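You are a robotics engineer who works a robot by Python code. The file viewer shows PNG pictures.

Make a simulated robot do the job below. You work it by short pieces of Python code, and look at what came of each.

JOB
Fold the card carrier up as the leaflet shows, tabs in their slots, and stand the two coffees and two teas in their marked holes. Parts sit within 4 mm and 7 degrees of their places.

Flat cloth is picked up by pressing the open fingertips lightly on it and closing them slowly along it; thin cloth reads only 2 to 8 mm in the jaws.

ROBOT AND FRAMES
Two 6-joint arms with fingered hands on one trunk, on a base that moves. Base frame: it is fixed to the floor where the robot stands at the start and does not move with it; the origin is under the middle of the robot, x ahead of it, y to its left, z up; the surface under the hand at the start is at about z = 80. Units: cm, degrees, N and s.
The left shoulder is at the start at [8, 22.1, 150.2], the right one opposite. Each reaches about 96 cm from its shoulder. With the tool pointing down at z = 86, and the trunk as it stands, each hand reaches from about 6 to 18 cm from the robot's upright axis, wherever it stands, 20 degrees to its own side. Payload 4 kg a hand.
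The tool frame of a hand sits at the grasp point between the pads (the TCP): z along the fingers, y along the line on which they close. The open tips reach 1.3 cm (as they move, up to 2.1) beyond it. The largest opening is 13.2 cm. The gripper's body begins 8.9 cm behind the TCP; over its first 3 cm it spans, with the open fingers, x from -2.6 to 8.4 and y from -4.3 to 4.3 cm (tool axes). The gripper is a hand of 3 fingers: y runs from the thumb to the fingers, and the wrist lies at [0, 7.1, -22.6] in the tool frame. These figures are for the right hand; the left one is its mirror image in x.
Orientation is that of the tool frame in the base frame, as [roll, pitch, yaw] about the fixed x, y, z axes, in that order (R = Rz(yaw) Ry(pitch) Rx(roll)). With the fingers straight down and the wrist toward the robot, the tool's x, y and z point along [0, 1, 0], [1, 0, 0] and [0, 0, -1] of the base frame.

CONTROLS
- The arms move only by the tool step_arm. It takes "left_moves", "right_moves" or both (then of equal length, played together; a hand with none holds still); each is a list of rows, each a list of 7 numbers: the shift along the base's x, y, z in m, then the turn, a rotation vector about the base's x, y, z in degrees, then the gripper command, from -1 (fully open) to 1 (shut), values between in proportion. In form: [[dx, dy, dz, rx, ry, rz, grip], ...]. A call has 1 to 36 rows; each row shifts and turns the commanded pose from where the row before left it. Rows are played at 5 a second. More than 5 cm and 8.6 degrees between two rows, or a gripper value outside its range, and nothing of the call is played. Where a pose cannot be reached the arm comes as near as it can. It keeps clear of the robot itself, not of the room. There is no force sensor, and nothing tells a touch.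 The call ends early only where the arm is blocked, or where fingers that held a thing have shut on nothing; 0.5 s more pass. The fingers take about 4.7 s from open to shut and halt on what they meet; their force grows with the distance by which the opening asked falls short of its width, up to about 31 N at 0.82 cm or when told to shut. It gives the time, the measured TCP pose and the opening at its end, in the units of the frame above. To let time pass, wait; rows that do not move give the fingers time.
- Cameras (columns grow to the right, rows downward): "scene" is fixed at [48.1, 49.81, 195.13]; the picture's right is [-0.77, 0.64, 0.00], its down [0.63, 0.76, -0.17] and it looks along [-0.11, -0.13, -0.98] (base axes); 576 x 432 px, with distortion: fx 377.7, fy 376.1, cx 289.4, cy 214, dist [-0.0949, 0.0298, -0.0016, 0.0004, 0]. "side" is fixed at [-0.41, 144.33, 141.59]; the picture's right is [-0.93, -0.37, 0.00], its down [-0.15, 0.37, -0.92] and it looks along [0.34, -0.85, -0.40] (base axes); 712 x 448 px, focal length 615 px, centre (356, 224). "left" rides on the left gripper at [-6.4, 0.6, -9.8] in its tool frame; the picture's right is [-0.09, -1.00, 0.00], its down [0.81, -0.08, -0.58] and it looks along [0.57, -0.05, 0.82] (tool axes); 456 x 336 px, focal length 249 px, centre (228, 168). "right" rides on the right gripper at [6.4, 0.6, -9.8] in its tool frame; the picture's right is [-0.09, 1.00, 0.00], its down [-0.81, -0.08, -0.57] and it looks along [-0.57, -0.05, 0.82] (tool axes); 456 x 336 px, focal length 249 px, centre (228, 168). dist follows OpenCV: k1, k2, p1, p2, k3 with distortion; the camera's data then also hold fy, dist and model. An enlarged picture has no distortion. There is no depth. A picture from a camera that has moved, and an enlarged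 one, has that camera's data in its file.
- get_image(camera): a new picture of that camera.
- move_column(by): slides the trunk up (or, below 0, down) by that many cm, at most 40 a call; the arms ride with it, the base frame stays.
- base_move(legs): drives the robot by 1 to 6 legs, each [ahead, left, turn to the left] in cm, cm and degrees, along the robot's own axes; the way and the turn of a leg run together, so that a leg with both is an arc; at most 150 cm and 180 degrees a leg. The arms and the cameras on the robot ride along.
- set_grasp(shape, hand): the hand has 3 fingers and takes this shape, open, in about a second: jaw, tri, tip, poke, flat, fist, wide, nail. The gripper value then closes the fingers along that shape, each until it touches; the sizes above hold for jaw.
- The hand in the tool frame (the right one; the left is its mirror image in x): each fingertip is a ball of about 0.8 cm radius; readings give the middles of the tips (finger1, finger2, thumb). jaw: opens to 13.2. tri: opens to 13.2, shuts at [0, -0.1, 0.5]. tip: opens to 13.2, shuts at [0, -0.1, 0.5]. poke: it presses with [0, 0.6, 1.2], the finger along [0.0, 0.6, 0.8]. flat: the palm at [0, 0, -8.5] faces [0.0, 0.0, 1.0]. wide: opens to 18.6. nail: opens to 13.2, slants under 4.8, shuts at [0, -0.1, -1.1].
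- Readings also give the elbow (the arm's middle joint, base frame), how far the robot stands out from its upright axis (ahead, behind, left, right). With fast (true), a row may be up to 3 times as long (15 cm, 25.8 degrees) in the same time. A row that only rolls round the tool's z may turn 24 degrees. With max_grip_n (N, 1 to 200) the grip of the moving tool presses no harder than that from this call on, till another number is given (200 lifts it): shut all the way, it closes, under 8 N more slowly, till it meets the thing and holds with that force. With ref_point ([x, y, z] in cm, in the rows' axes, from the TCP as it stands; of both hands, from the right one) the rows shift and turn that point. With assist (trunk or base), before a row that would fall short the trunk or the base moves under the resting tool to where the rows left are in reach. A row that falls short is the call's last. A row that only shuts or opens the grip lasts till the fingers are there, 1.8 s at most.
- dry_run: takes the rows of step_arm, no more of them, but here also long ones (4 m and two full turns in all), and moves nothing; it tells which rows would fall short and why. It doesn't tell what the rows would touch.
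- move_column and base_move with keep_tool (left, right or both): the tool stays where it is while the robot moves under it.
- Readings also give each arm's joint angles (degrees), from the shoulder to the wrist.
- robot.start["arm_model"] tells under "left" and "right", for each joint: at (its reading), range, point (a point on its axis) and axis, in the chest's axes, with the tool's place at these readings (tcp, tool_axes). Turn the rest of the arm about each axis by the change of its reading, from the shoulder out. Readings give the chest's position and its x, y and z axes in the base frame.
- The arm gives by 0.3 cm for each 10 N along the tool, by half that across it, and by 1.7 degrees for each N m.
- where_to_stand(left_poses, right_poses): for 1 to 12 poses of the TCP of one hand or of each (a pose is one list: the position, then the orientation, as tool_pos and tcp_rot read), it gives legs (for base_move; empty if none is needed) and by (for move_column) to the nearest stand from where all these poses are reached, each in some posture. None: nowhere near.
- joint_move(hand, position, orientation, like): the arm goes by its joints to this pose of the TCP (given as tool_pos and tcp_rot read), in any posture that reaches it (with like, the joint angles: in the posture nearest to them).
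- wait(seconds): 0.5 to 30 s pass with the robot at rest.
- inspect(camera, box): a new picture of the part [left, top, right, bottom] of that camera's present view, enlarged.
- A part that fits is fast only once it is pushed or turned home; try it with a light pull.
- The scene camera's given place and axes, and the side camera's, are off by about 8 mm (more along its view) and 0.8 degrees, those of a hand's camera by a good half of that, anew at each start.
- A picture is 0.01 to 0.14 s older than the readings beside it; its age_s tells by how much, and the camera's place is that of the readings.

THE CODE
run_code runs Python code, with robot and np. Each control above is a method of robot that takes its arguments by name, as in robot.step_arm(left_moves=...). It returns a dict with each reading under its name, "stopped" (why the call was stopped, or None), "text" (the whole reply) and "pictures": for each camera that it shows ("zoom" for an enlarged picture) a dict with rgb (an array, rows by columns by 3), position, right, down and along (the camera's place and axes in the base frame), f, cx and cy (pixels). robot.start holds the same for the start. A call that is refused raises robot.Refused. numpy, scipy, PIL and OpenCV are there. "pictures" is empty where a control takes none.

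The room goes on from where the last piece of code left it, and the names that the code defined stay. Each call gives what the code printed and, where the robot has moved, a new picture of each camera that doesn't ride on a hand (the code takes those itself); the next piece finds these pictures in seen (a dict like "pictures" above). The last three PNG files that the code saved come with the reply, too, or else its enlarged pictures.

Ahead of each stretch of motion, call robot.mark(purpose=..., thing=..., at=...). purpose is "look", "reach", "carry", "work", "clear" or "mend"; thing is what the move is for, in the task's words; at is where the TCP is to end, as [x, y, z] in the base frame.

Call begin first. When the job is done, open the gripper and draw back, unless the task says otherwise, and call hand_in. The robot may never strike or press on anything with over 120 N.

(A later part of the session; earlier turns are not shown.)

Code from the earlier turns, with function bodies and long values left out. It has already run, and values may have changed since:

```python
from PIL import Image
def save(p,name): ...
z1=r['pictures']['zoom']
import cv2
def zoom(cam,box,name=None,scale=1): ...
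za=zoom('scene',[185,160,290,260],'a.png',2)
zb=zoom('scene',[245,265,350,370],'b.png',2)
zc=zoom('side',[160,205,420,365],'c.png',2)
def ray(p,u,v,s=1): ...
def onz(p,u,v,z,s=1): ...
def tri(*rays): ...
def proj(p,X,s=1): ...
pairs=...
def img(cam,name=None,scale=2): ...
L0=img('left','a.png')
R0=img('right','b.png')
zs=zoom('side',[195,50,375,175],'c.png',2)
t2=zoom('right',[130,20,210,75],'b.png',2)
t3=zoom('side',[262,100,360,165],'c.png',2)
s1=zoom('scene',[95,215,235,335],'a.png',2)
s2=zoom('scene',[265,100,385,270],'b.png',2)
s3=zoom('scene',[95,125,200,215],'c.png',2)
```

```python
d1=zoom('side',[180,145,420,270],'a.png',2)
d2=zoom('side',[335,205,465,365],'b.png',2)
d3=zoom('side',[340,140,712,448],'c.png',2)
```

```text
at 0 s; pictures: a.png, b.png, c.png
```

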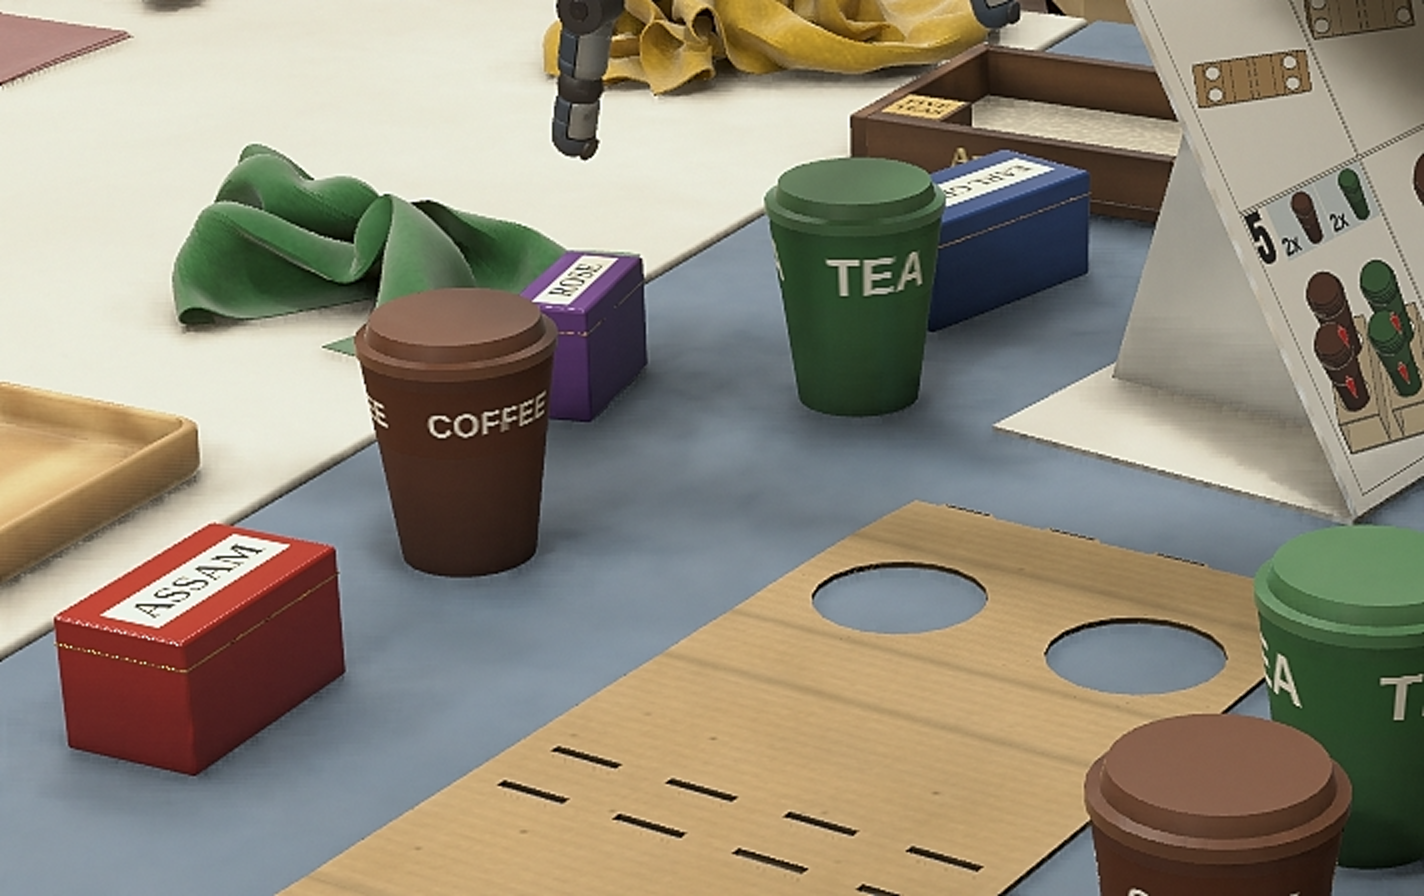

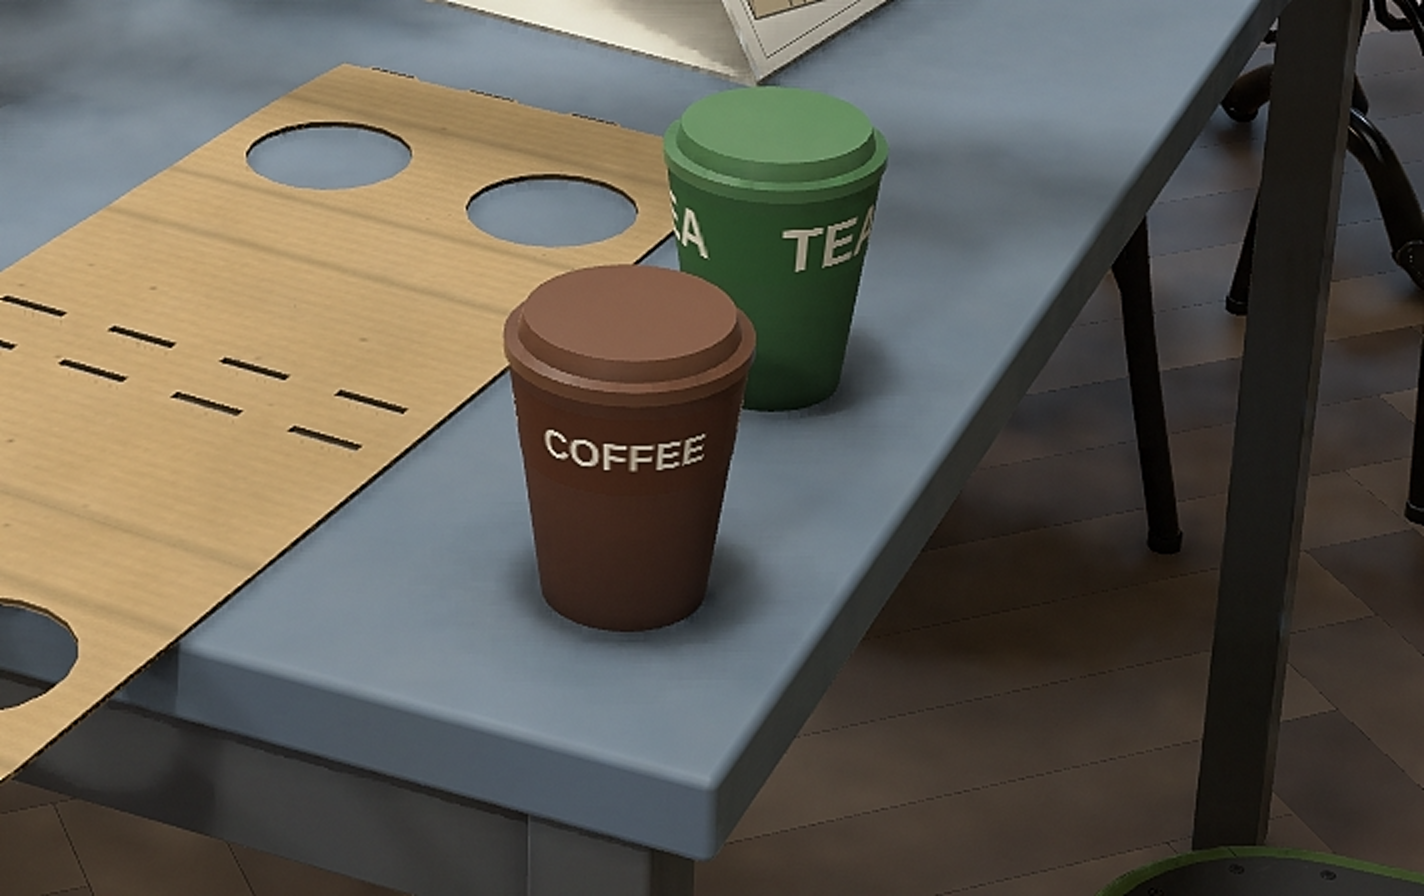

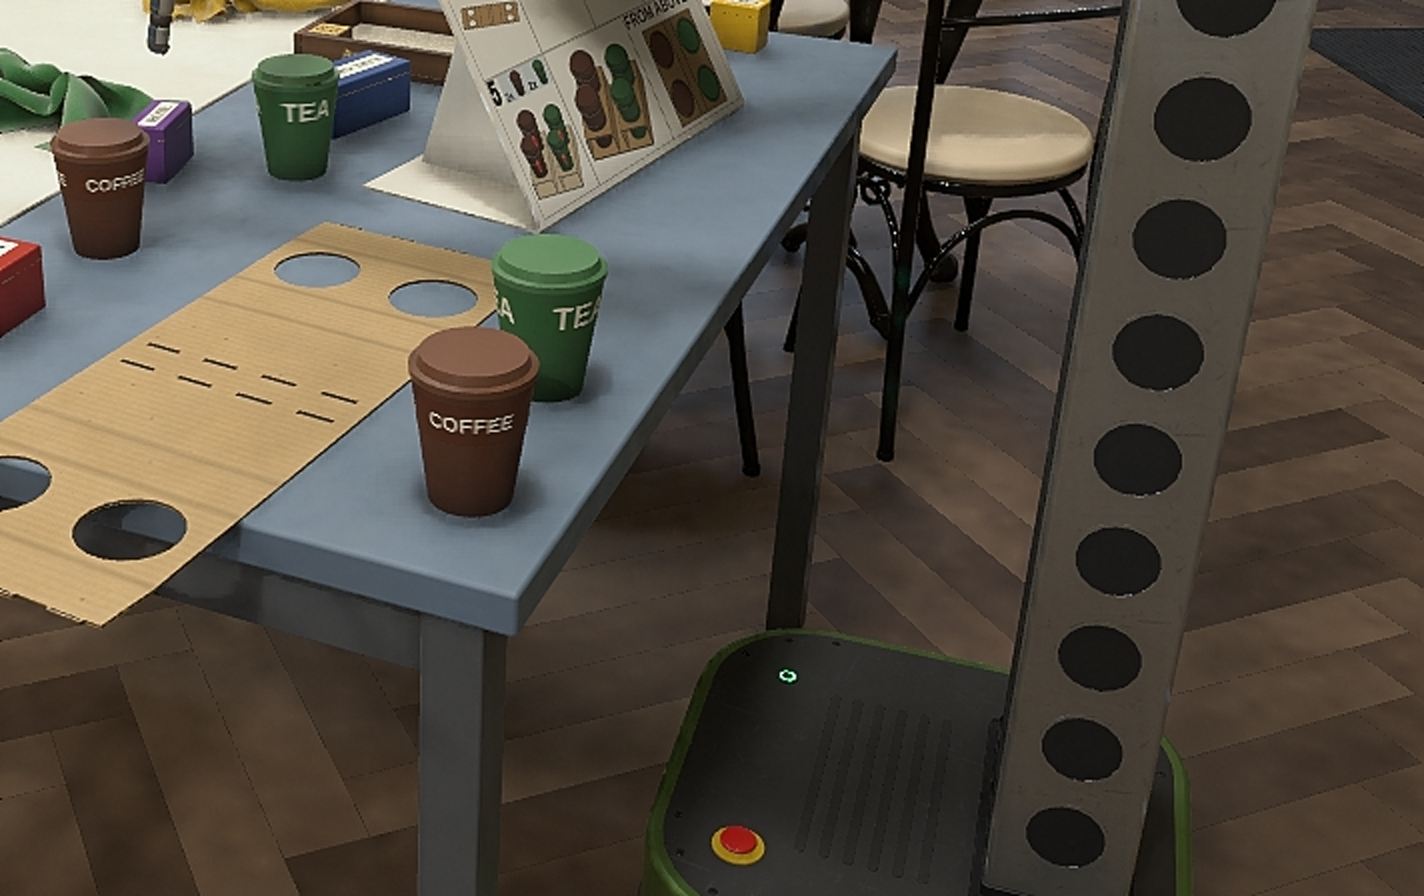

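```python
from scipy.spatial.transform import Rotation as Rot
from scipy.optimize import least_squares
def Rm(rpy): return Rot.from_euler('xyz',rpy,degrees=True).as_matrix()
def rpy(R): return Rot.from_matrix(R).as_euler('xyz',degrees=True)
S=robot.start
def tipsW(st,h):
    R=Rm(st[h+'_tcp_rot']); return np.array(st[h+'_tool_pos'])+np.array(st[h+'_fingertips'])@R.T
known={}
for h in ('left','right'):
    for n,t in zip(('f1','f2','th'),tipsW(S,h)): known[h+n+'0']=t
obs=[]
def O(cam,p,name,u,v,sig=2.0,s=2): obs.append((cam,p,name,u,v,sig,s))
for k,(p,a,b) in pairs.items(): O('scene',p,k,*a); O('side',zc,k,*b)
O('side',t3,'leftth0',238,757,6);O('side',t3,'rightth0',1210,460,6);O('side',t3,'rightf10',430,398,6);O('side',t3,'rightf20',485,368,6)
O('side',zs,'leftf20',268,508,4);O('side',zs,'leftf10',312,492,4)
O('scene',s1,'leftf10',190,383,4);O('scene',s1,'leftf20',231,437,4);O('scene',s1,'leftth0',600,177,4);O('scene',s3,'rightth0',840,445,4)
O('left',L0,'leftth0',738,340,6);O('left',L0,'leftf10',140,250,6);O('left',L0,'leftf20',165,330,6)
O('right',R0,'rightth0',172,326,6);O('right',R0,'rightf10',780,233,6);O('right',R0,'rightf20',750,315,6)
O('right',t2,'Rfar corner',741,394,4)
O('scene',s3,'leafbase',800,508,3);O('side',d1,'leafbase',993,426,3);O('right',R0,'leafbase',415,246)
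O('scene',s3,'leafstrut',731,283,3);O('side',d1,'leafstrut',1113,376,3);O('right',R0,'leafstrut',389,340)
O('scene',s3,'leaftop',636,183,4);O('side',zs,'leaftop',1260,426,5)
O('scene',s1,'lab1',777,548);O('side',d1,'lab1',290,546);O('left',L0,'lab1',567,371)
O('scene',s1,'lab2',724,588);O('side',d1,'lab2',235,535);O('left',L0,'lab2',529,354)
O('scene',s1,'lab3',841,755);O('side',d1,'lab3',101,614);O('left',L0,'lab3',503,441)
O('scene',s1,'lab4',893,714);O('side',d1,'lab4',158,628);O('left',L0,'lab4',537,456)
O('scene',s1,'cofFar',547,295,3);O('side',d1,'cofFar',454,317,3);O('left',L0,'cofFar',610,189,3)
O('side',d1,'teaFar',855,180,3);O('right',R0,'teaFar',538,342,3)
O('scene',s2,'teaNear',440,462);O('side',d2,'teaNear',778,124,3)
O('scene',s2,'cofNear',629,686);O('side',d2,'cofNear',630,313,3)
O('scene',s2,'tabcorner',787,762,3);O('side',d2,'tabcorner',712,786,5)
O('left',L0,'Lfar corner',574,607,2)
CAMS=['scene','side','left','right']
def corr(p,c):
    A=np.array([p['right'],p['down'],p['along']],float).T
    U,_,Vt=np.linalg.svd(A);A=U@Vt
    A2=A@Rot.from_rotvec(np.radians(c[3:6])).as_matrix()
    q=dict(p);q['position']=np.array(p['position'])+A@c[:3];q['right'],q['down'],q['along']=A2.T
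    return q
flat=[k for k in pairs if not k.startswith('L')]
def bundle(verbose=True):
    names=sorted({o[2] for o in obs if o[2] not in known})
    X0=[tri(*[ray(o[1],o[3],o[4],o[6]) for o in obs if o[2]==n])[0] for n in names]
    def res(x):
        C=dict(zip(CAMS,x[:24].reshape(4,6)));P=dict(zip(names,x[24:].reshape(-1,3)));P.update(known)
        r=[];cache={}
        for cam,p,n,u,v,sg,s in obs:
            if id(p) not in cache: cache[id(p)]=corr(p,C[cam])
            r+=list((proj(cache[id(p)],P[n],s)-[u,v])/sg)
        for cam in CAMS:
            k=1 if cam in('scene','side') else .55
            r+=list(C[cam]/(k*np.array([.6,.6,1.0,.6,.6,.6])))
        zz=np.array([P[k][2] for k in flat]); r+=list((zz-zz.mean())/0.03)
        return np.array(r)
    sol=least_squares(res,np.r_[np.zeros(24),np.ravel(X0)])
    C=dict(zip(CAMS,sol.x[:24].reshape(4,6)));P=dict(zip(names,sol.x[24:].reshape(-1,3)))
    if verbose:
        for c in CAMS: print(c,C[c])
        for n in names: print(n,P[n])
        for o,r in zip(obs,sol.fun[:2*len(obs)].reshape(-1,2)):
            if np.abs(r).max()>1.2: print('res',o[0],o[2],r)
    return C,P
C,P=bundle()
```

```text
scene [ 0.13 -0.06  0.13 -0.36 -0.01  0.26]
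side [-0.05  0.26 -0.26 -0.04  0.56 -0.08]
left [-0.06 -0.11 -0.4  -0.08  0.32 -0.08]
right [-0.19  0.17 -0.33 -0.15  0.   -0.09]
Lfar corner [65.77 67.45 80.22]
Lfar hole [59.62 59.37 80.29]
Lnear corner [45.42 70.64 80.33]
Lnear hole [48.82 61.09 80.3 ]
Rfar corner [56.81 10.84 80.38]
Rfar hole [53.44 20.44 80.38]
Rnear hole [42.63 22.13 80.38]
cofFar [72.36 21.92 90.26]
cofNear [30.43 48.98 90.51]
lab1 [72.51 35.08 85.44]
lab2 [75.13 34.92 85.42]
lab3 [75.5  43.24 85.56]
lab4 [72.93 43.35 85.47]
leafbase [56.96  1.45 80.31]
leafstrut [53.95 -6.27 80.5 ]
leaftop [ 52.83   2.68 106.58]
slotL far [59.05 41.16 80.38]
slotL near [43.68 43.57 80.38]
slotR far [58.53 37.94 80.38]
slotR near [43.19 40.36 80.38]
tabcorner [24.32 58.49 79.77]
teaFar [64.33 -0.07 90.66]
teaNear [30.22 32.61 90.58]
res side rightth0 [1.73 0.12]
res left leftf10 [-0.55 -1.24]
res left lab3 [ 1.23 -0.24]
res left cofFar [-1.71  1.05]
at 0 s; pictures: none, as the robot has not moved
```

```python
def cz(p,cam): return corr(p,C[cam])
q3=cz(d3,'side')
def ony(p,u,v,y,s=2):
    o,d=ray(p,u,v,s); return o+d*(y-o[1])/d[1]
b1=ony(q3,850,634,-29);b2=ony(q3,1000,667,-29);print(b1,b2)
for uv in [(644,850),(660,775),(700,675)]: print('front',onz(q3,*uv,b1[2],2))
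print('back',onz(q3,1190,800,b1[2],2))
for y in (57.5,56.5,55.5): print('leg',ony(q3,483,700,y),ony(q3,420,700,y))
print('far corner',onz(q3,895,46,80,2),'leaflet front',onz(q3,540,231,80,2),onz(q3,743,108,80,2))
print('leaf top right',onz(cz(z1,'side'),402,28,106.6,1))
qa,qb=cz(za,'scene'),cz(zb,'scene')
ZT=80.05; TH=0.25; ZC=ZT+TH
cen=np.mean([P[k] for k in P if k.startswith('slot')],0)
es=(P['Lfar hole']+P['Lnear hole']-P['Rfar hole']-P['Rnear hole']);es[2]=0;es/=np.linalg.norm(es);ec=np.array([es[1],-es[0],0])
print(cen,es,np.degrees(np.arctan2(ec[1],ec[0])))
def cs(X): return np.array([(X-cen)@ec,(X-cen)@es,X[2]])
for k,(p,a) in {'R3far':(qa,(199,448)),'R3near':(qa,(712,150)),'R2far':(qa,(320,662)),'R2near':(qa,(836,358)),'R1far':(qa,(385,776)),'R1near':(qa,(901,469)),
 'L1far':(qb,(188,363)),'L1near':(qb,(684,63)),'L2far':(qb,(251,476)),'L2near':(qb,(750,170)),'L3far':(qb,(380,698)),'L3near':(qb,(879,383)),
 'tab a':(qb,(486,790)),'tab b':(qb,(542,754)),'tab c':(qb,(610,712)),'tab d':(qb,(664,677)),'tab g':(qb,(852,558)),'tab h':(qb,(906,523)),
 'slot a':(qa,(921,738)),'slot b':(qa,(927,748)),'slot c':(qa,(993,695)),'slot d':(qa,(999,705)),
 'holeL':(qb,(339,510)),'holeR':(qb,(535,510)),'holeT':(qb,(437,408)),'holeB':(qb,(437,612)),
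 'tableedge1':(qb,(0,728)),'tableedge2':(qb,(970,0))}.items():
    print(k,cs(onz(p,*a,80.38,2)))
for k in P: print(k,cs(P[k]))
# arm model
AM=robot.start['arm_model']
def fk(h,q,chest_p,chest_R):
    m=AM[h];R=np.eye(3);t=np.zeros(3);pts=[];axs=[]
    for i in range(7):
        p=R@np.array(m['point'][i])+t;a=R@np.array(m['axis'][i]);pts.append(p);axs.append(a)
        if np.linalg.norm(a)>0.5:
            Ri=Rot.from_rotvec(a/np.linalg.norm(a)*np.radians(q[i]-m['at'][i])).as_matrix()
            R=Ri@R;t=Ri@(t-p)+p
    tcp=R@np.array(m['tcp'])+t;TR=R@np.array(m['tool_axes']).T
    return chest_p+chest_R@tcp,chest_R@TR,chest_p+np.array(pts)@chest_R.T,np.array(axs)@chest_R.T
cp=np.array(S['chest position']);cR=np.array(S['chest axes']).T
for h in('left','right'):
    t,R,pts,ax=fk(h,S[h+'_joint angles'],cp,cR);print(h,t,rpy(R),S[h+'_tool_pos'],pts[3],pts[5])
```

```text
[ 10.67 -29.    22.16] [ -5.37 -29.    22.08]
front [24.   12.8  22.16]
front [25.03  1.88 22.16]
front [ 24.72 -15.52  22.16]
back [-24.16 -13.52  22.16]
leg [26.47 57.5  70.99] [30.64 57.5  69.81]
leg [26.78 56.5  70.18] [30.99 56.5  68.99]
leg [27.09 55.5  69.37] [31.35 55.5  68.16]
far corner [ 16.36 -63.27  80.  ] leaflet front [38.9   4.88 80.  ] [ 28.6  -34.69  80.  ]
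leaf top right [ 43.13 -36.7  106.6 ]
[51.11 40.76 80.38] [0.16 0.99 0.  ] -9.025092794898413
R3far [ 10.62 -24.15  80.38]
R3near [-10.7  -24.18  80.38]
R2far [ 10.64 -15.15  80.38]
R2near [-10.65 -15.18  80.38]
R1far [ 10.63 -10.43  80.38]
R1near [-10.58 -10.48  80.38]
L1far [10.67 10.5  80.38]
L1near [-10.7   10.63  80.38]
L2far [10.7  15.17 80.38]
L2near [-10.74  15.25  80.38]
L3far [10.62 24.28 80.38]
L3near [-10.74  24.23  80.38]
tab a [ 8.96 28.97 80.38]
tab b [ 6.6  28.95 80.38]
tab c [ 3.74 28.98 80.38]
tab d [ 1.44 28.96 80.38]
tab g [-6.6  28.96 80.38]
tab h [-8.94 28.94 80.38]
slot a [-6.26 -1.82 80.38]
slot b [-6.26 -1.4  80.38]
slot c [-9.23 -1.81 80.38]
slot d [-9.22 -1.39 80.38]
holeL [ 8.55 17.87 80.38]
holeR [ 2.42 21.56 80.38]
holeT [ 3.64 16.61 80.38]
holeB [ 7.32 22.78 80.38]
tableedge1 [22.9  18.09 80.38]
tableedge2 [-21.11  14.18  80.38]
Lfar corner [10.29 28.66 80.22]
Lfar hole [ 5.49 19.72 80.29]
Lnear corner [-10.31  28.62  80.33]
Lnear hole [-5.45 19.72 80.3 ]
Rfar corner [ 10.32 -28.66  80.38]
Rfar hole [  5.49 -19.7   80.38]
Rnear hole [ -5.45 -19.73  80.38]
cofFar [ 23.94 -15.28  90.26]
cofNear [-21.72   4.87  90.51]
lab1 [22.03 -2.25 85.44]
lab2 [24.64 -2.   85.42]
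lab3 [23.7   6.28 85.56]
lab4 [21.14  5.98 85.47]
leafbase [ 11.95 -37.9   80.31]
leafstrut [ 10.18 -46.    80.5 ]
leaftop [  7.67 -37.34 106.58]
slotL far [ 7.78  1.64 80.38]
slotL near [-7.78  1.61 80.38]
slotR far [ 7.77 -1.62 80.38]
slotR near [-7.76 -1.63 80.38]
tabcorner [-29.24  13.31  79.77]
teaFar [ 19.46 -38.25  90.66]
teaNear [-19.35 -11.33  90.58]
left [ 72.38  22.09 103.1 ] [151.2    0.    90.01] [72.84, 22.13, 102.83] [ 33.5   22.1  122.46] [ 67.71  22.1  126.28]
right [ 60.42   9.84 102.88] [179.85   0.01  90.03] [60.89, 9.94, 102.7] [ 38.25  -5.8  134.78] [ 67.44   9.85 125.46]
at 0 s; pictures: none, as the robot has not moved
```

```python
UP=np.array([0,0,1.])
cen0=cen.copy();cen0[2]=0
def W(c,s,z): return cen0+ec*c+es*s+UP*z
SG={'left':1,'right':-1}
def ori(h,phi,yaw=0,lean=0):
    """T-out (thumb outside) at yaw 0; yaw 90 = wrist toward robot; phi tilts fingers inward; lean tilts fingers away from robot"""
    sg=SG[h];y=-sg*es*np.cos(np.radians(yaw))-ec*np.sin(np.radians(yaw));z=-UP
    R=np.array([np.cross(y,z),y,z]).T
    return Rot.from_rotvec(-sg*ec*np.radians(phi)).as_matrix()@Rot.from_rotvec(-es*np.radians(lean)).as_matrix()@R
IDX=[0,1,3,4,5,6]
def ik(h,p,R,cp,cR,q0):
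    rg=np.array(AM[h]['range'])[IDX]
    def f(x):
        q=np.zeros(7);q[IDX]=x;t,TR,_,_=fk(h,q,cp,cR)
        return np.r_[t+[.47,.07,-.2]-p,Rot.from_matrix(TR@R.T).as_rotvec()*30]
    x0=np.clip(np.array(q0,float)[IDX],rg[:,0]+.1,rg[:,1]-.1)
    s=least_squares(f,x0,bounds=(rg[:,0],rg[:,1]),xtol=1e-5,ftol=1e-5,max_nfev=40)
    q=np.zeros(7);q[IDX]=s.x
    return q,np.linalg.norm(s.fun)
keys={'left':[('A0',W(0,26,82),ori('left',55)),('A1',W(0,23.5,82.6),ori('left',-20)),('hold',W(-5,-11,81.5),ori('left',50)),('B0',W(0,22,81),ori('left',45)),('C1',W(0,3,86),ori('left',0)),
  ('Cw',W(0,3,86),ori('left',15,90)),('cofN',W(-21.7,4.9,88),ori('left',0,0)),('cofF',W(24,-15.3,88),ori('left',0,60))],
 'right':[('A0',W(0,-26.5,81),ori('right',5)),('A1',W(0,-23.5,81),ori('right',-25)),('hold',W(-5,11,81.5),ori('right',50)),('holdC',W(-8,-4,81.5),ori('right',0,90)),('C1',W(0,-3,86),ori('right',0)),
  ('teaN',W(-19.4,-11.3,88),ori('right',0,0)),('teaF',W(19.5,-38.2,88),ori('right',0,0)),('cofF',W(24,-15.3,88),ori('right',0,45))]}
for bx,by,dz in [(-2,40,0),(-2,40,-10)]:
    print('stand',bx,by,dz)
    for h in keys:
        q=np.array(S[h+'_joint angles'])
        for n,p,R in keys[h]:
            q,e=ik(h,p,R,cp+[bx,by,dz],cR,q);pts=fk(h,q,cp+[bx,by,dz],cR)[2]
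            print(' ',h,n,q.round(0),round(e,2),'elbow',pts[3].round(0),'wrist',pts[5].round(0))
```

```text
stand -2 40 0
  left A0 [  20.   42.    0.   12.   15.  -61. -126.] 0.95 elbow [ 32.  72. 125.] wrist [ 56.  80. 102.]
  left A1 [-15.  21.   0.  50. -60. -86. -71.] 0.0 elbow [ 22.  58. 116.] wrist [ 52.  50. 102.]
  left hold [-25.  13.   0.  61.  10. -72. -77.] 0.0 elbow [ 17.  57. 115.] wrist [ 46.  43. 102.]
  left B0 [  13.   28.    0.   39.    5.  -69. -113.] 0.0 elbow [ 26.  67. 119.] wrist [ 56.  73. 102.]
  left C1 [-30.  22.   0.  61. -37. -98. -69.] 0.0 elbow [ 21.  53. 117.] wrist [ 50.  37. 109.]
  left Cw [ -16.    5.    0.   83.    9.  -46. -171.] 0.0 elbow [ 12.  60. 113.] wrist [ 45.  51. 108.]
  left cofN [ -41.  -12.    0.  105.  -36. -113.  -66.] 0.0 elbow [  3.  65. 113.] wrist [ 29.  42. 111.]
  left cofF [-35.  54.   0.  12. -47. -43. -95.] 9.54 elbow [ 33.  43. 131.] wrist [ 57.  26. 114.]
  right A0 [ -2.   7.   0.  74. -34. -89. -76.] 0.0 elbow [ 14.  18. 113.] wrist [ 47.  20. 104.]
  right A1 [ -19.   20.    0.   45.  -55. -103.  -55.] 0.0 elbow [ 22.  23. 116.] wrist [49. 33. 99.]
  right hold [-29.  15.   0.  59.   9. -68. -55.] 0.0 elbow [ 18.  24. 115.] wrist [ 45.  40. 102.]
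  right holdC [ -36.   -2.    0.   84.  -33.  -56. -123.] 0.0 elbow [  8.  20. 113.] wrist [ 35.  39. 104.]
  right C1 [ -31.   25.    0.   56.  -31. -107.  -53.] 0.0 elbow [ 23.  28. 118.] wrist [ 51.  45. 109.]
  right teaN [ -39.  -10.    0.  101.  -29. -115.  -50.] 3.08 elbow [  3.  16. 113.] wrist [ 30.  37. 109.]
  right teaF [ 11.  47.   0.  21. -42. -72. -76.] 0.0 elbow [ 35.  12. 127.] wrist [ 65.   7. 111.]
  right cofF [ -9.  52.   0.  12. -46. -52. -91.] 1.6 elbow [ 37.  23. 130.] wrist [ 66.  27. 111.]
stand -2 40 -10
  left A0 [  20.   28.    0.   56.   13.  -91. -120.] 0.0 elbow [ 25.  69. 109.] wrist [ 57.  81. 101.]
  left A1 [-15.  15.   0.  75. -60. -96. -88.] 0.0 elbow [ 19.  59. 105.] wrist [ 52.  50. 102.]
  left hold [-25.  10.   0.  83.  10. -90. -74.] 0.0 elbow [ 15.  58. 104.] wrist [ 46.  43. 102.]
  left B0 [  13.   21.    0.   68.    5.  -91. -112.] 0.0 elbow [ 22.  66. 106.] wrist [ 56.  73. 102.]
  left C1 [ -30.   20.    0.   80.  -40. -111.  -81.] 0.0 elbow [ 20.  54. 106.] wrist [ 50.  37. 109.]
  left Cw [ -16.    5.    0.  100.    7.  -63. -168.] 0.0 elbow [ 12.  60. 103.] wrist [ 45.  51. 108.]
  left cofN [ -37.  -15.    0.  121.  -39. -115.  -78.] 4.2 elbow [  1.  66. 103.] wrist [ 28.  45. 109.]
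  left cofF [ -35.   61.    0.   12.  -42.  -51. -103.] 5.7 elbow [ 34.  42. 126.] wrist [ 60.  24. 112.]
  right A0 [  -2.    5.    0.   93.  -35. -103.  -86.] 0.0 elbow [ 13.  18. 103.] wrist [ 47.  20. 104.]
  right A1 [ -19.   13.    0.   73.  -61. -114.  -74.] 0.0 elbow [ 17.  22. 104.] wrist [49. 33. 99.]
  right hold [-29.  11.   0.  81.   8. -86. -52.] 0.0 elbow [ 15.  23. 104.] wrist [ 45.  40. 102.]
  right holdC [ -36.   -3.    0.  102.  -29.  -71. -132.] 0.0 elbow [  7.  19. 102.] wrist [ 35.  39. 104.]
  right C1 [ -30.   23.    0.   73.  -35. -115.  -63.] 3.21 elbow [ 22.  27. 107.] wrist [ 52.  44. 107.]
  right teaN [ -34.  -17.    0.  119.  -31. -115.  -61.] 8.54 elbow [  0.  14. 103.] wrist [ 28.  33. 107.]
  right teaF [ 11.  37.   0.  56. -40. -91. -93.] 0.0 elbow [ 31.  13. 113.] wrist [ 65.   7. 111.]
  right cofF [  -9.   43.    0.   45.  -37.  -72. -110.] 0.0 elbow [ 34.  22. 116.] wrist [ 68.  28. 111.]
at 0 s; pictures: none, as the robot has not moved
```

```python
q2=cz(s2,'scene')
for z in (18,22,26,30):
    print(z,'left',onz(q2,540,427,z,2),onz(q2,712,265,z,2),'right',onz(q3,850,634,z,2),'front',onz(q3,660,775,z,2),'back',onz(q3,1190,800,z,2))
print(onz(q2,600,405,8,2))
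d4=zoom('side',[420,340,660,448],'a.png',2)
```

```text
18 left [ 8.36 24.18 18.  ] [-14.98  22.7   18.  ] right [ 11.06 -35.06  18.  ] front [25.92 -3.1  18.  ] back [-24.98 -19.05  18.  ]
22 left [ 9.26 24.76 22.  ] [-13.55  23.31  22.  ] right [ 10.69 -29.24  22.  ] front [25.06  1.69 22.  ] back [-24.19 -13.74  22.  ]
26 left [10.15 25.34 26.  ] [-12.13  23.93  26.  ] right [ 10.31 -23.42  26.  ] front [24.2   6.47 26.  ] back [-23.4   -8.44  26.  ]
30 left [11.05 25.92 30.  ] [-10.71  24.54  30.  ] right [  9.94 -17.59  30.  ] front [23.35 11.26 30.  ] back [-22.6   -3.13  30.  ]
[-0.02 24.91  8.  ]
at 0 s; pictures: a.png
```

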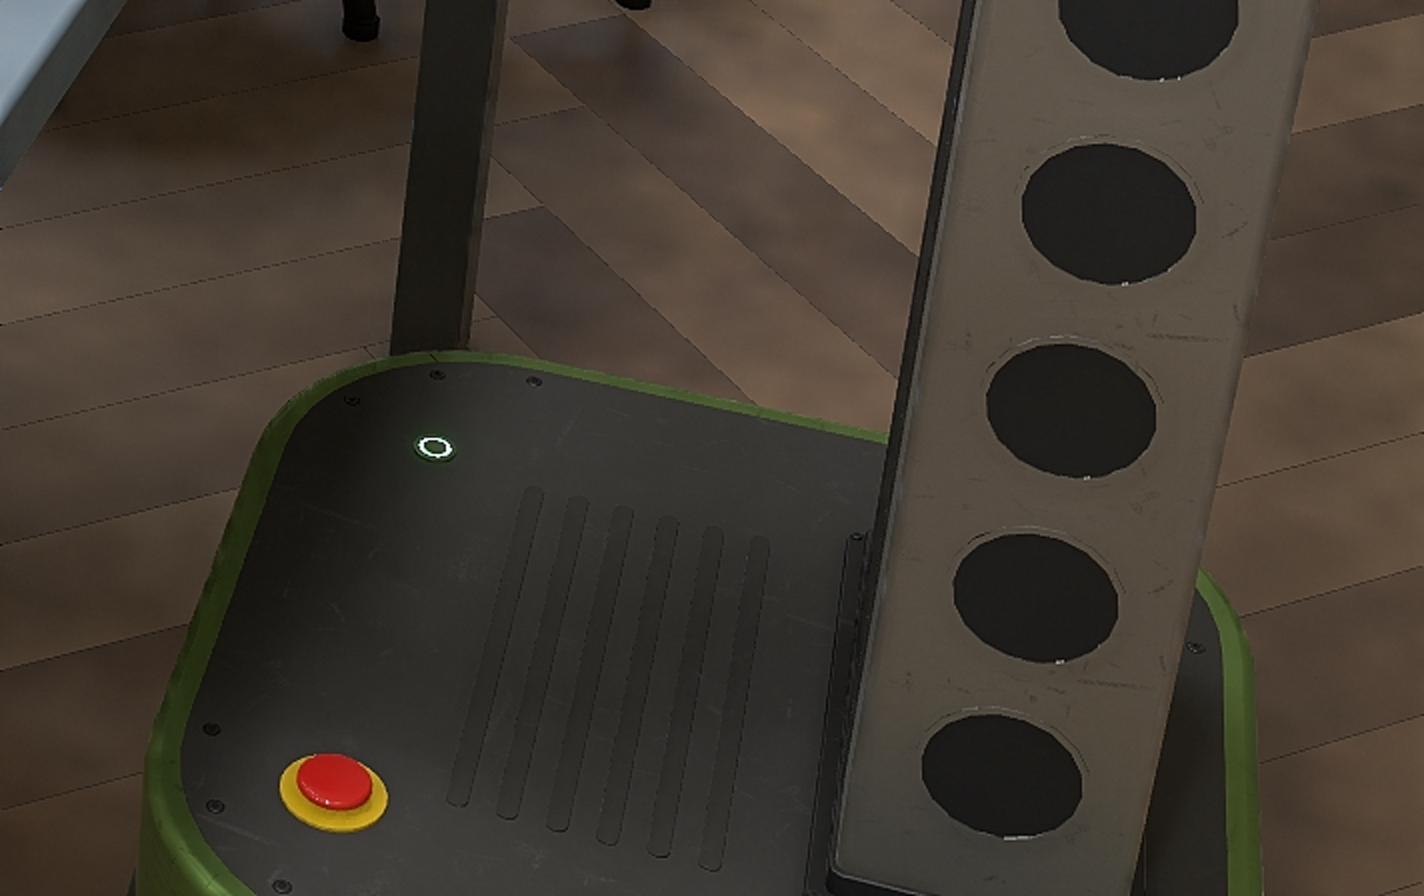

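```python
robot.mark(purpose='reach',thing='card carrier',at=[69.8,61.1,102.8])
st=robot.base_move(legs=[[-3,39,0]])
print(st['text'])
```

```text
clock: 3.2
left_tool_pos: [70.02, 60.7, 102.84]
left_tcp_rot: [151.5, 0.1, 89.9]
left_gripper_width: 13.19
left_shape: jaw
left_fingertips: [[-1.23, 7.4, 0.53], [1.16, 7.35, 0.53], [0.04, -7.49, 0.37]]
left_joint angles: [0.1, 37.0, 0.0, 65.7, 0.1, -114.0, -0.1]
left_elbow: [30.78, 60.56, 122.32]
right_tool_pos: [58.07, 48.32, 102.8]
right_tcp_rot: [-179.6, 0.3, 89.9]
right_gripper_width: 13.2
right_shape: jaw
right_fingertips: [[1.27, 7.41, 0.49], [-1.23, 7.43, 0.48], [0.02, -7.5, 0.49]]
right_joint angles: [-28.2, 60.7, 0.0, 19.4, 19.5, -115.3, 31.0]
right_elbow: [35.46, 32.68, 135.32]
trunk travel left (down, up): [-75.5, 8.5]
robot x, y, heading: [-3.43, 38.71, -0.2]
stands out: [80.7, 29.0, 29.6, 31.5]
chest position: [-2.42, 38.83, 150.26]
chest axes: [[1.0, -0.0018, -0.0036], [0.0018, 1.0, -0.0019], [0.0036, 0.0019, 1.0]]
at 3 s; pictures: scene, side
```

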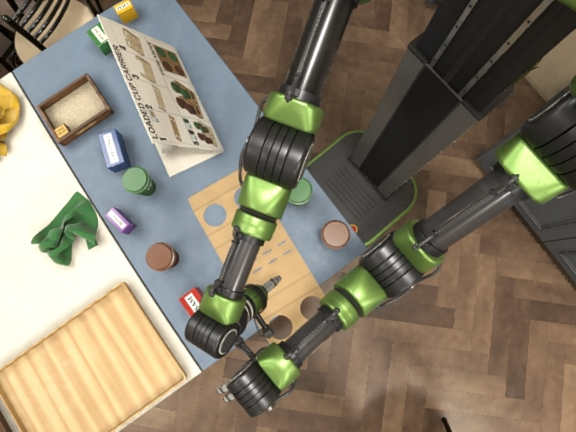

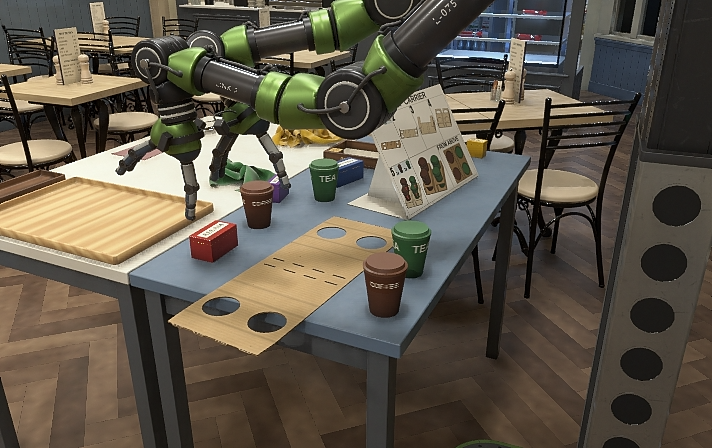

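```python
st1=st
R1=img('right','a.png',3)
e1=zoom('side',[110,135,300,230],'b.png',2)
e2=zoom('scene',[200,265,310,415],'c.png',2)
from scipy.spatial.transform import Slerp
from scipy.interpolate import PchipInterpolator
cmd={h:[np.array(st[h+'_tool_pos']),Rm(st[h+'_tcp_rot']),-1.0] for h in SG}
def g_of(w): return float(np.clip(1-2*w/13.2,-1,1))
def seg(a,b,n,ease=True):
    sl=Slerp([0,1],Rot.from_matrix([a[1],b[1]]));out=[]
    for i in range(1,n+1):
        t=i/n;u=(0.35*t+0.65*(3*t*t-2*t**3)) if ease else t;u=min(u,1.0)
        out.append([a[0]+(b[0]-a[0])*u,sl(u).as_matrix(),a[2]+(b[2]-a[2])*t])
    return out
def spline(wps,ns):
    """smooth path through waypoints [p,R,g]; ns rows per leg"""
    T=np.r_[0,np.cumsum(ns)];Pp=np.array([w[0] for w in wps])
    f=PchipInterpolator(np.r_[-1,T,T[-1]+1],np.r_[Pp[:1],Pp,Pp[-1:]],axis=0)
    sl=Slerp(T,Rot.from_matrix([w[1] for w in wps]))
    return [[f(t),sl(t).as_matrix(),float(np.interp(t,T,[w[2] for w in wps]))] for t in range(1,T[-1]+1)]
def rows_of(h,path):
    p,R,g=cmd[h];rows=[]
    for p2,R2,g2 in path:
        rows.append([*map(float,(p2-p)/100),*map(float,Rot.from_matrix(R2@R.T).as_rotvec(degrees=True)),float(np.clip(g2,-1,1))]);p,R=p2,R2
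    return rows
def pad(left,right):
    d={h:list(p) for h,p in(('left',left),('right',right)) if p}
    n=max(len(p) for p in d.values())
    return {h:p+[p[-1]]*(n-len(p)) for h,p in d.items()},n
def show(hs=('left','right')):
    for h in hs:
        p=np.array(st[h+'_tool_pos']);R=Rm(st[h+'_tcp_rot'])
        print(h,'tcp',cs(p),'err',p-cmd[h][0],'rot err',Rot.from_matrix(R@cmd[h][1].T).as_rotvec(degrees=True),'w',st[h+'_gripper_width'],'q',st[h+'_joint angles'])
        print('   tips',[cs(t) for t in tipsW(st,h)],st[h+'_fingertips'])
    print('clock',st['clock'],'chest',st['chest position'],'stopped',st['stopped'])
def go(left=None,right=None,quiet=False,**kw):
    global st
    d,n=pad(left,right)
    for i in range(0,n,36):
        st=robot.step_arm(**{h+'_moves':rows_of(h,p[i:i+36]) for h,p in d.items()},**kw)
        for h,p in d.items(): cmd[h]=list(p[i:i+36][-1])
        if st['stopped']:
            print('STOPPED',st['text']);break
    if not quiet: show(tuple(d))
    return st
def dry(left=None,right=None):
    d,n=pad(left,right)
    for h,p in d.items():
        r=np.array(rows_of(h,p));print(h,n,'max step',np.linalg.norm(r[:,:3],axis=1).max()*100,np.linalg.norm(r[:,3:6],axis=1).max())
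    k=int(np.ceil(n/36))
    print(robot.dry_run(**{h+'_moves':rows_of(h,p[::-1][::k][::-1]) for h,p in d.items()})['text'])
# crude sphere model for clearance
def spheres(h,q,p,R,g):
    cp=np.array(st['chest position']);cR=np.array(st['chest axes']).T
    _,_,pts,ax=fk(h,q,cp,cR);out=[]
    def cap(a,b,r,n,name):
        for t in np.linspace(0,1,n): out.append((a+(b-a)*t,r,name))
    cap(pts[3]-ax[3]*2.5,pts[3]+ax[3]*2.5,6.5,2,'elbow');cap(pts[4],pts[5],4.6,8,'fore');cap(pts[5]-ax[5]*2,pts[5]+ax[5]*2,5.0,3,'wrist')
    T=lambda x,y,z:p+R@np.array([-SG[h]*x,y,z])
    cap(T(0,7.1,-22.6),T(0,1.5,-16),3.4,3,'neck');cap(T(0,1,-12),T(0,-.8,-12.5),3.9,2,'body');cap(T(6.8,.6,-10.3),T(7.4,.6,-11.5),1.6,2,'cam')
    w=13.2*(1-g)/4+.85
    for x,s_ in((1.2,1),(-1.2,1),(0,-1)):
        a,b,c=T(x,s_*3,-9),T(x,s_*(2.4+.47*w),-4.0),T(x,s_*w,.5)
        cap(a,b,1.25,4,'prox');cap(b,c,.85,5,'dist')
    return out
LEAF=np.array([np.array([38.9,4.9,80])*(1-a)*(1-b)+np.array([28.6,-34.7,80])*a*(1-b)+np.array([52.8,2.7,106.6])*(1-a)*b+np.array([43.1,-36.7,106.6])*a*b for a in np.linspace(0,1,30) for b in np.linspace(0,1,25)])
CUPS={k:P[k].copy() for k in('cofFar','cofNear','teaFar','teaNear')}
def cupd(X,c):
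    r=np.hypot(X[:,0]-c[0],X[:,1]-c[1])-4;z=X[:,2]-90.6
    return np.where((r<0)&(z<0),np.maximum(r,z),np.hypot(np.maximum(r,0),np.maximum(z,0)))
def check(left=None,right=None,every=2,skip=()):
    d,n=pad(left or [cmd['left']],right or [cmd['right']]);q={h:np.array(st[h+'_joint angles']) for h in SG};worst={}
    def rec(k,v,info):
        if k not in worst or v<worst[k][0]: worst[k]=(round(float(v),1),info)
    for i in sorted(set(list(range(0,n,every))+[n-1])):
        sp={}
        for h in SG:
            q[h],e=ik(h,d[h][i][0],d[h][i][1],np.array(st['chest position']),np.array(st['chest axes']).T,q[h]);rec(h+' ik',-e,i)
            s_=spheres(h,q[h],*d[h][i]);X=np.array([a[0] for a in s_]);r=np.array([a[1] for a in s_]);nm=[a[2] for a in s_];sp[h]=(X,r,nm)
            D=np.linalg.norm(X[:,None]-LEAF[None],axis=2).min(1)-r;rec(h+' leaflet',D.min(),(i,nm[D.argmin()]))
            for k,c in CUPS.items():
                if k in skip: continue
                D=cupd(X,c)-r;rec(h+' cups',D.min(),(i,nm[D.argmin()],k))
        a,b=sp['left'],sp['right'];D=np.linalg.norm(a[0][:,None]-b[0][None],axis=2)-a[1][:,None]-b[1][None];j=np.unravel_index(D.argmin(),D.shape)
        rec('arms',D.min(),(i,a[2][j[0]],b[2][j[1]]))
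    print(worst);print({h:q[h].round(0) for h in q})
```

```text
at 3 s; pictures: a.png, b.png, c.png
```

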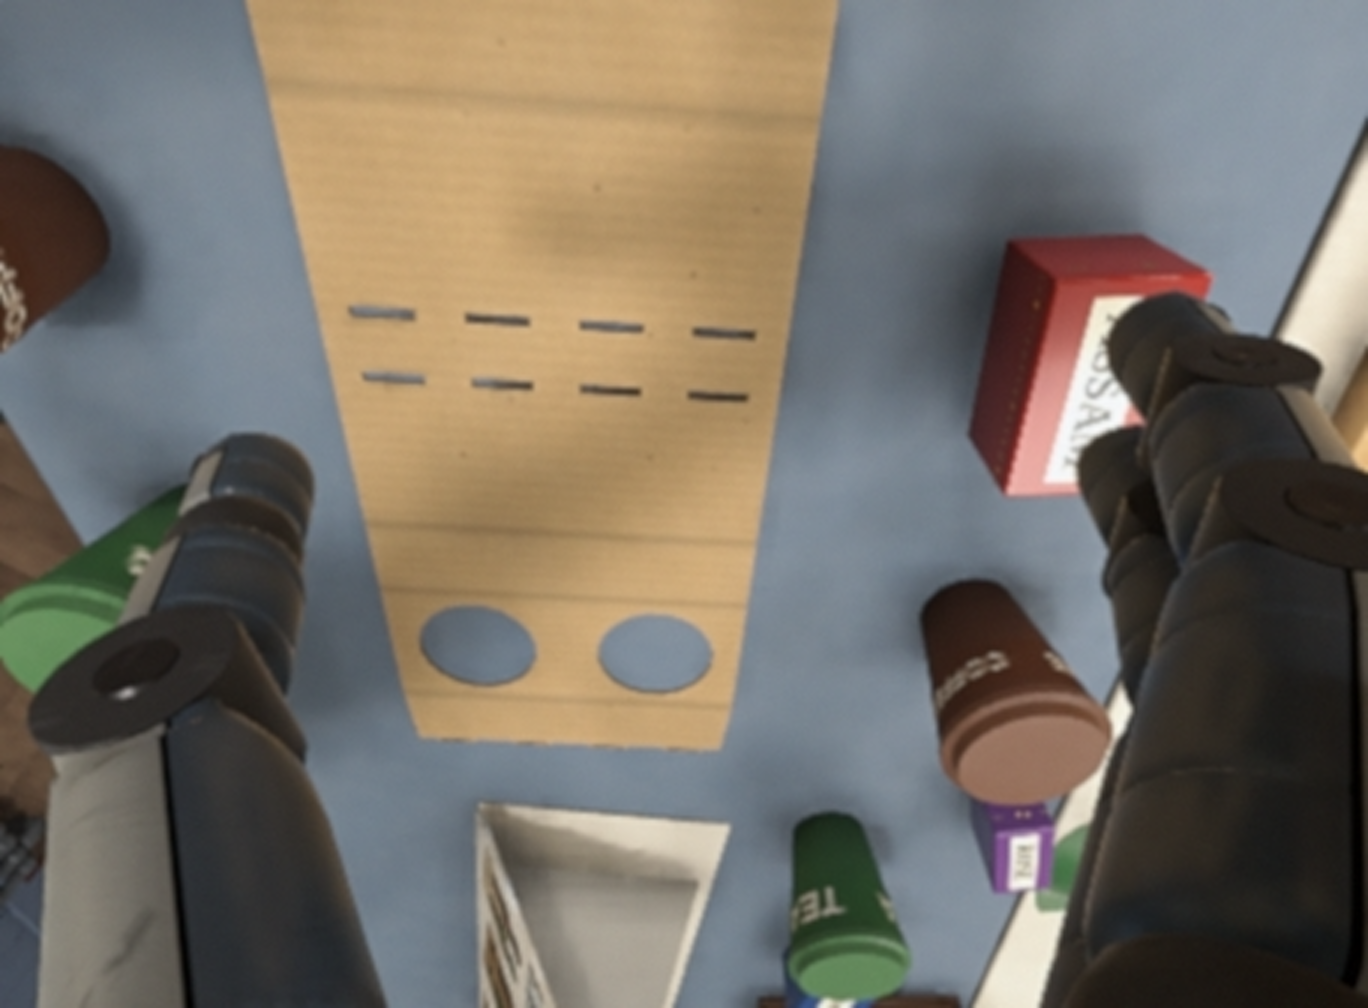

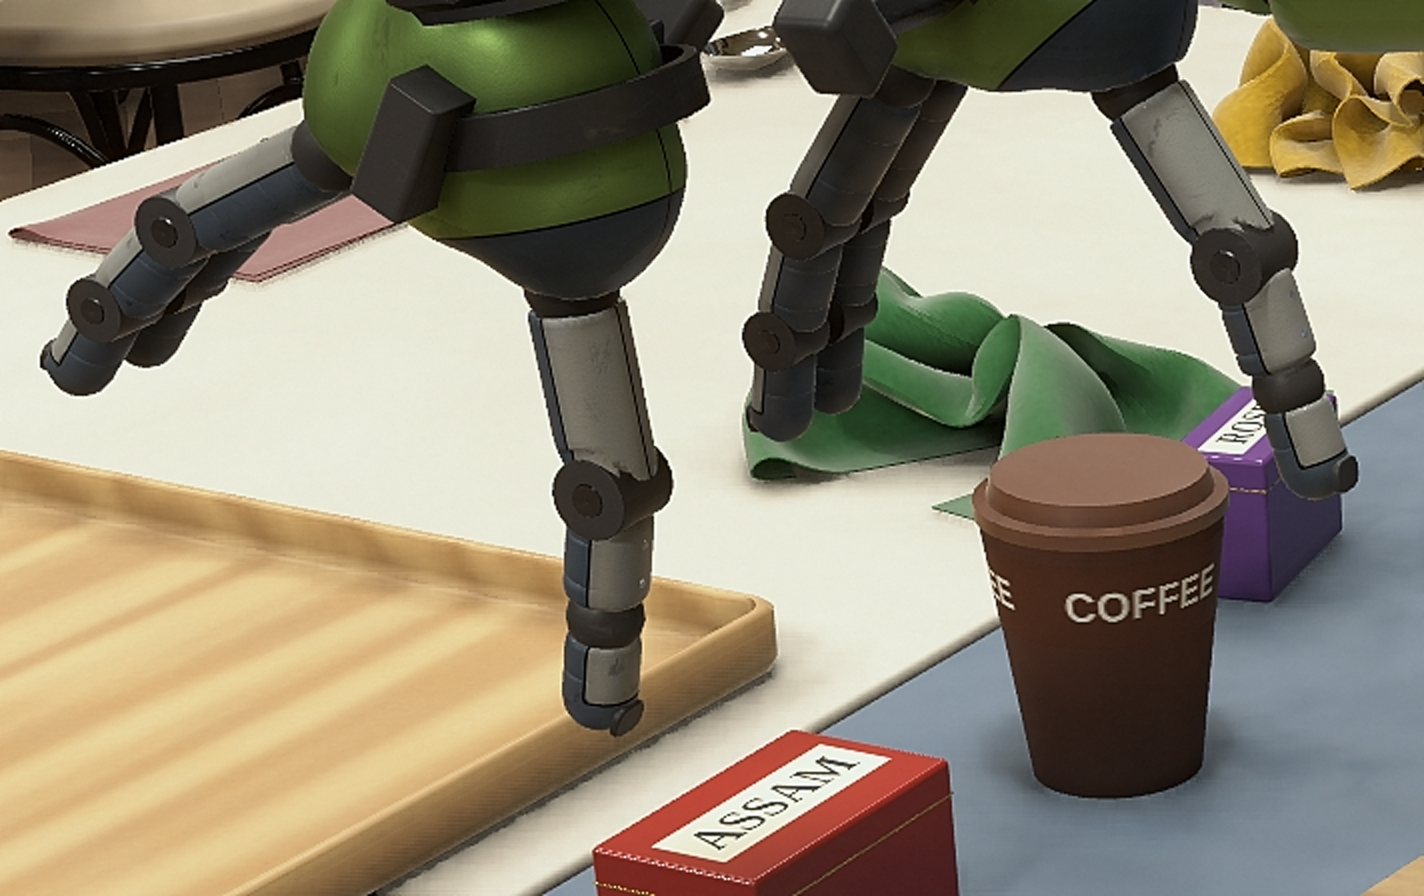

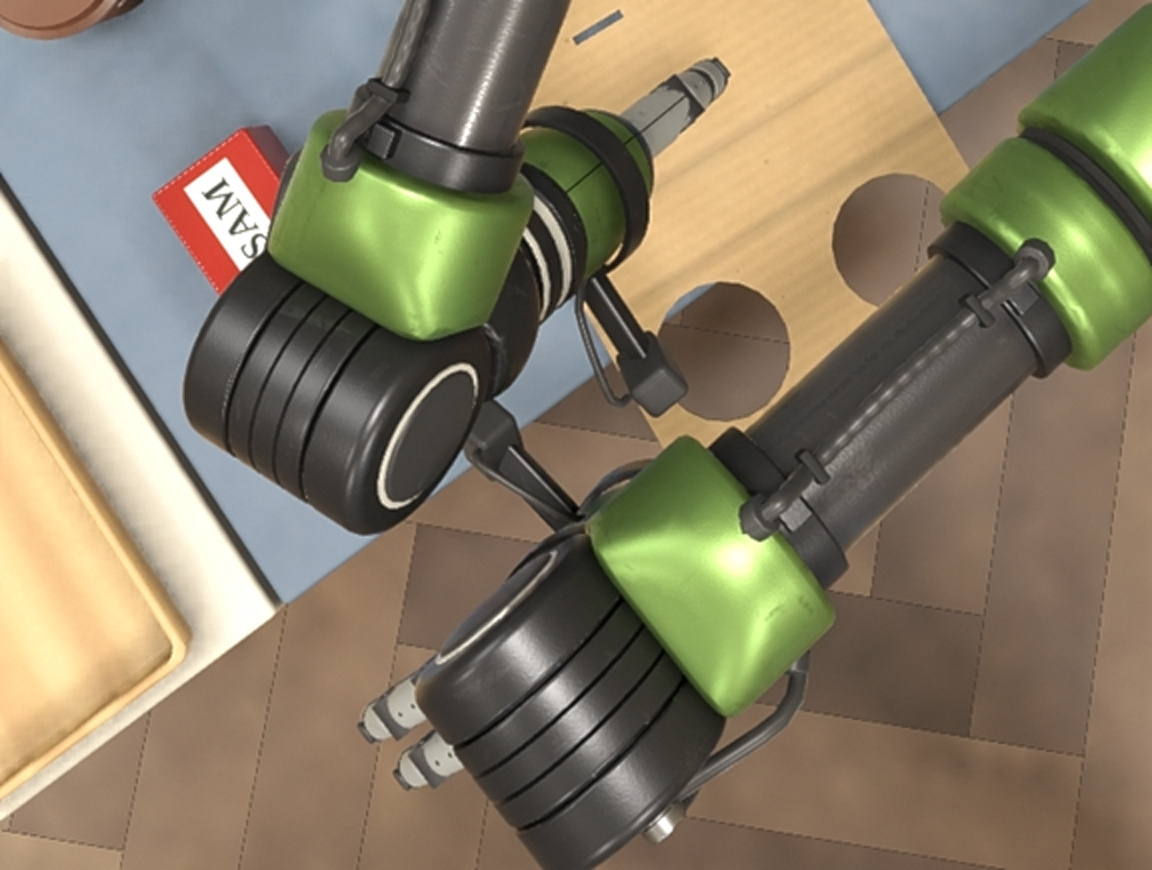

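```python
for h in SG:
    for n,t in zip(('f1','f2','th'),tipsW(st1,h)): known[h+n+'1']=t
O('side',e1,'leftth1',600,692,4);O('side',e1,'rightth1',1313,462,4);O('side',e1,'leftf21',83,362,4);O('side',e1,'leftf11',150,334,4);O('side',e1,'rightf11',783,410,4);O('side',e1,'rightf21',832,386,4)
O('scene',e2,'rightth1',705,82,4);O('scene',e2,'leftf11',384,718,4);O('scene',e2,'leftf21',419,765,4)
for n,uv in {'slotL near':(382,313),'slotL far':(724,333),'slotR near':(394,378),'slotR far':(717,397),'Rnear hole':(479,647),'Rfar hole':(655,655),'Rfar corner':(721,750),'leafbase':(731,824),'leafstrut':(699,882),'cofFar':(1030,758),'teaFar':(850,968),'lab1':(1047,482),'lab4':(1097,296)}.items(): O('right',R1,n,*uv,2,3)
C,P=bundle()
cen=np.mean([P[k] for k in P if k.startswith('slot')],0);cen0=cen*[1,1,0]
es=(P['Lfar hole']+P['Lnear hole']-P['Rfar hole']-P['Rnear hole']);es[2]=0;es/=np.linalg.norm(es);ec=np.array([es[1],-es[0],0]);print(cen,np.degrees(np.arctan2(ec[1],ec[0])))
CUPS={k:P[k].copy() for k in CUPS}
Lh=[W(0,24.2+7.5*np.cos(np.radians(40)),80.2+7.5*np.sin(np.radians(40))),ori('left',42),g_of(7.5)]
Rh=[W(0,-26.3,86),ori('right',2),g_of(4.6)]
pl=seg(cmd['left'],Lh,19);pr=spline([cmd['right'],[W(2,-18,95),ori('right',0,-28,8),g_of(7)],Rh],[12,7])
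dry(pl,pr);check(pl,pr)
```

```text
scene [ 0.2  -0.06 -0.52 -0.34  0.06  0.25]
side [ 0.02  0.14 -1.23 -0.13  0.57 -0.11]
left [-0.07 -0.12 -0.4  -0.12  0.27 -0.08]
right [-0.25  0.21 -0.35 -0.34  0.15  0.02]
Lfar corner [65.78 67.75 80.1 ]
Lfar hole [59.59 59.62 80.18]
Lnear corner [45.29 70.97 80.25]
Lnear hole [48.72 61.35 80.2 ]
Rfar corner [56.8  10.69 80.24]
Rfar hole [53.35 20.44 80.25]
Rnear hole [42.48 22.14 80.25]
cofFar [72.42 21.94 90.15]
cofNear [30.21 49.15 90.49]
lab1 [72.59 35.18 85.34]
lab2 [75.2  35.01 85.31]
lab3 [75.57 43.38 85.45]
lab4 [72.97 43.55 85.35]
leafbase [56.93  1.28 80.17]
leafstrut [53.87 -6.45 80.44]
leaftop [ 52.77   2.53 106.6 ]
slotL far [58.99 41.31 80.25]
slotL near [43.54 43.72 80.25]
slotR far [58.45 38.07 80.25]
slotR near [43.04 40.5  80.25]
tabcorner [24.05 58.74 79.69]
teaFar [64.41 -0.46 90.25]
teaNear [30.   32.68 90.55]
res scene Rfar corner [-1.52 -0.21]
res scene leftf10 [ 1.51 -0.6 ]
res scene leftf20 [ 1.94 -0.57]
res scene rightth0 [-0.32  1.21]
res right rightf10 [-0.28 -1.33]
res left cofFar [-1.74  0.89]
res side teaFar [-0.01  1.53]
res side rightf21 [ 0.   -1.85]
res scene leftf11 [-1.37 -0.04]
res right teaFar [0.35 1.39]
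res right lab4 [0.14 1.2 ]
[51.   40.9  80.25] -9.048490548588875
left 19 max step 1.7319240678208243 6.942055240193598
right 19 max step 3.1222778802196616 4.46955729568209
right hand would fall short: row 2, 3, 4, 5, 6, 7, 8, 9, 10, 11, 12, 19 (row 2: joint 5 at its end (1 is at the shoulder); short by 1.2 cm and 4.0 degrees; another posture of the arm reaches the last pose; with assist the robot looks for a place from which the rows are in reach)
left fingertips at the last pose, as now bent (base frame): [[53.4, 64.7, 89.8], [55.8, 64.4, 89.8], [56.3, 75.5, 79.9]]
right fingertips at the last pose, as now bent (base frame): [[46.5, 22.2, 86.0], [48.8, 21.9, 86.0], [45.3, 7.3, 85.4]]
{'left ik': (-0.0, 18), 'left leaflet': (51.2, (0, 'cam')), 'left cups': (23.2, (8, 'elbow', 'cofNear')), 'right ik': (-11.7, 12), 'right leaflet': (6.0, (18, 'prox')), 'right cups': (10.7, (18, 'wrist', 'cofFar')), 'arms': (-1.2, (0, 'wrist', 'wrist'))}
{'left': array([  21.,   34.,    0.,   38.,    2.,  -72., -120.]), 'right': array([ -7.,  47.,   0.,   2., -39., -78., -56.])}
at 3 s; pictures: scene, side
```

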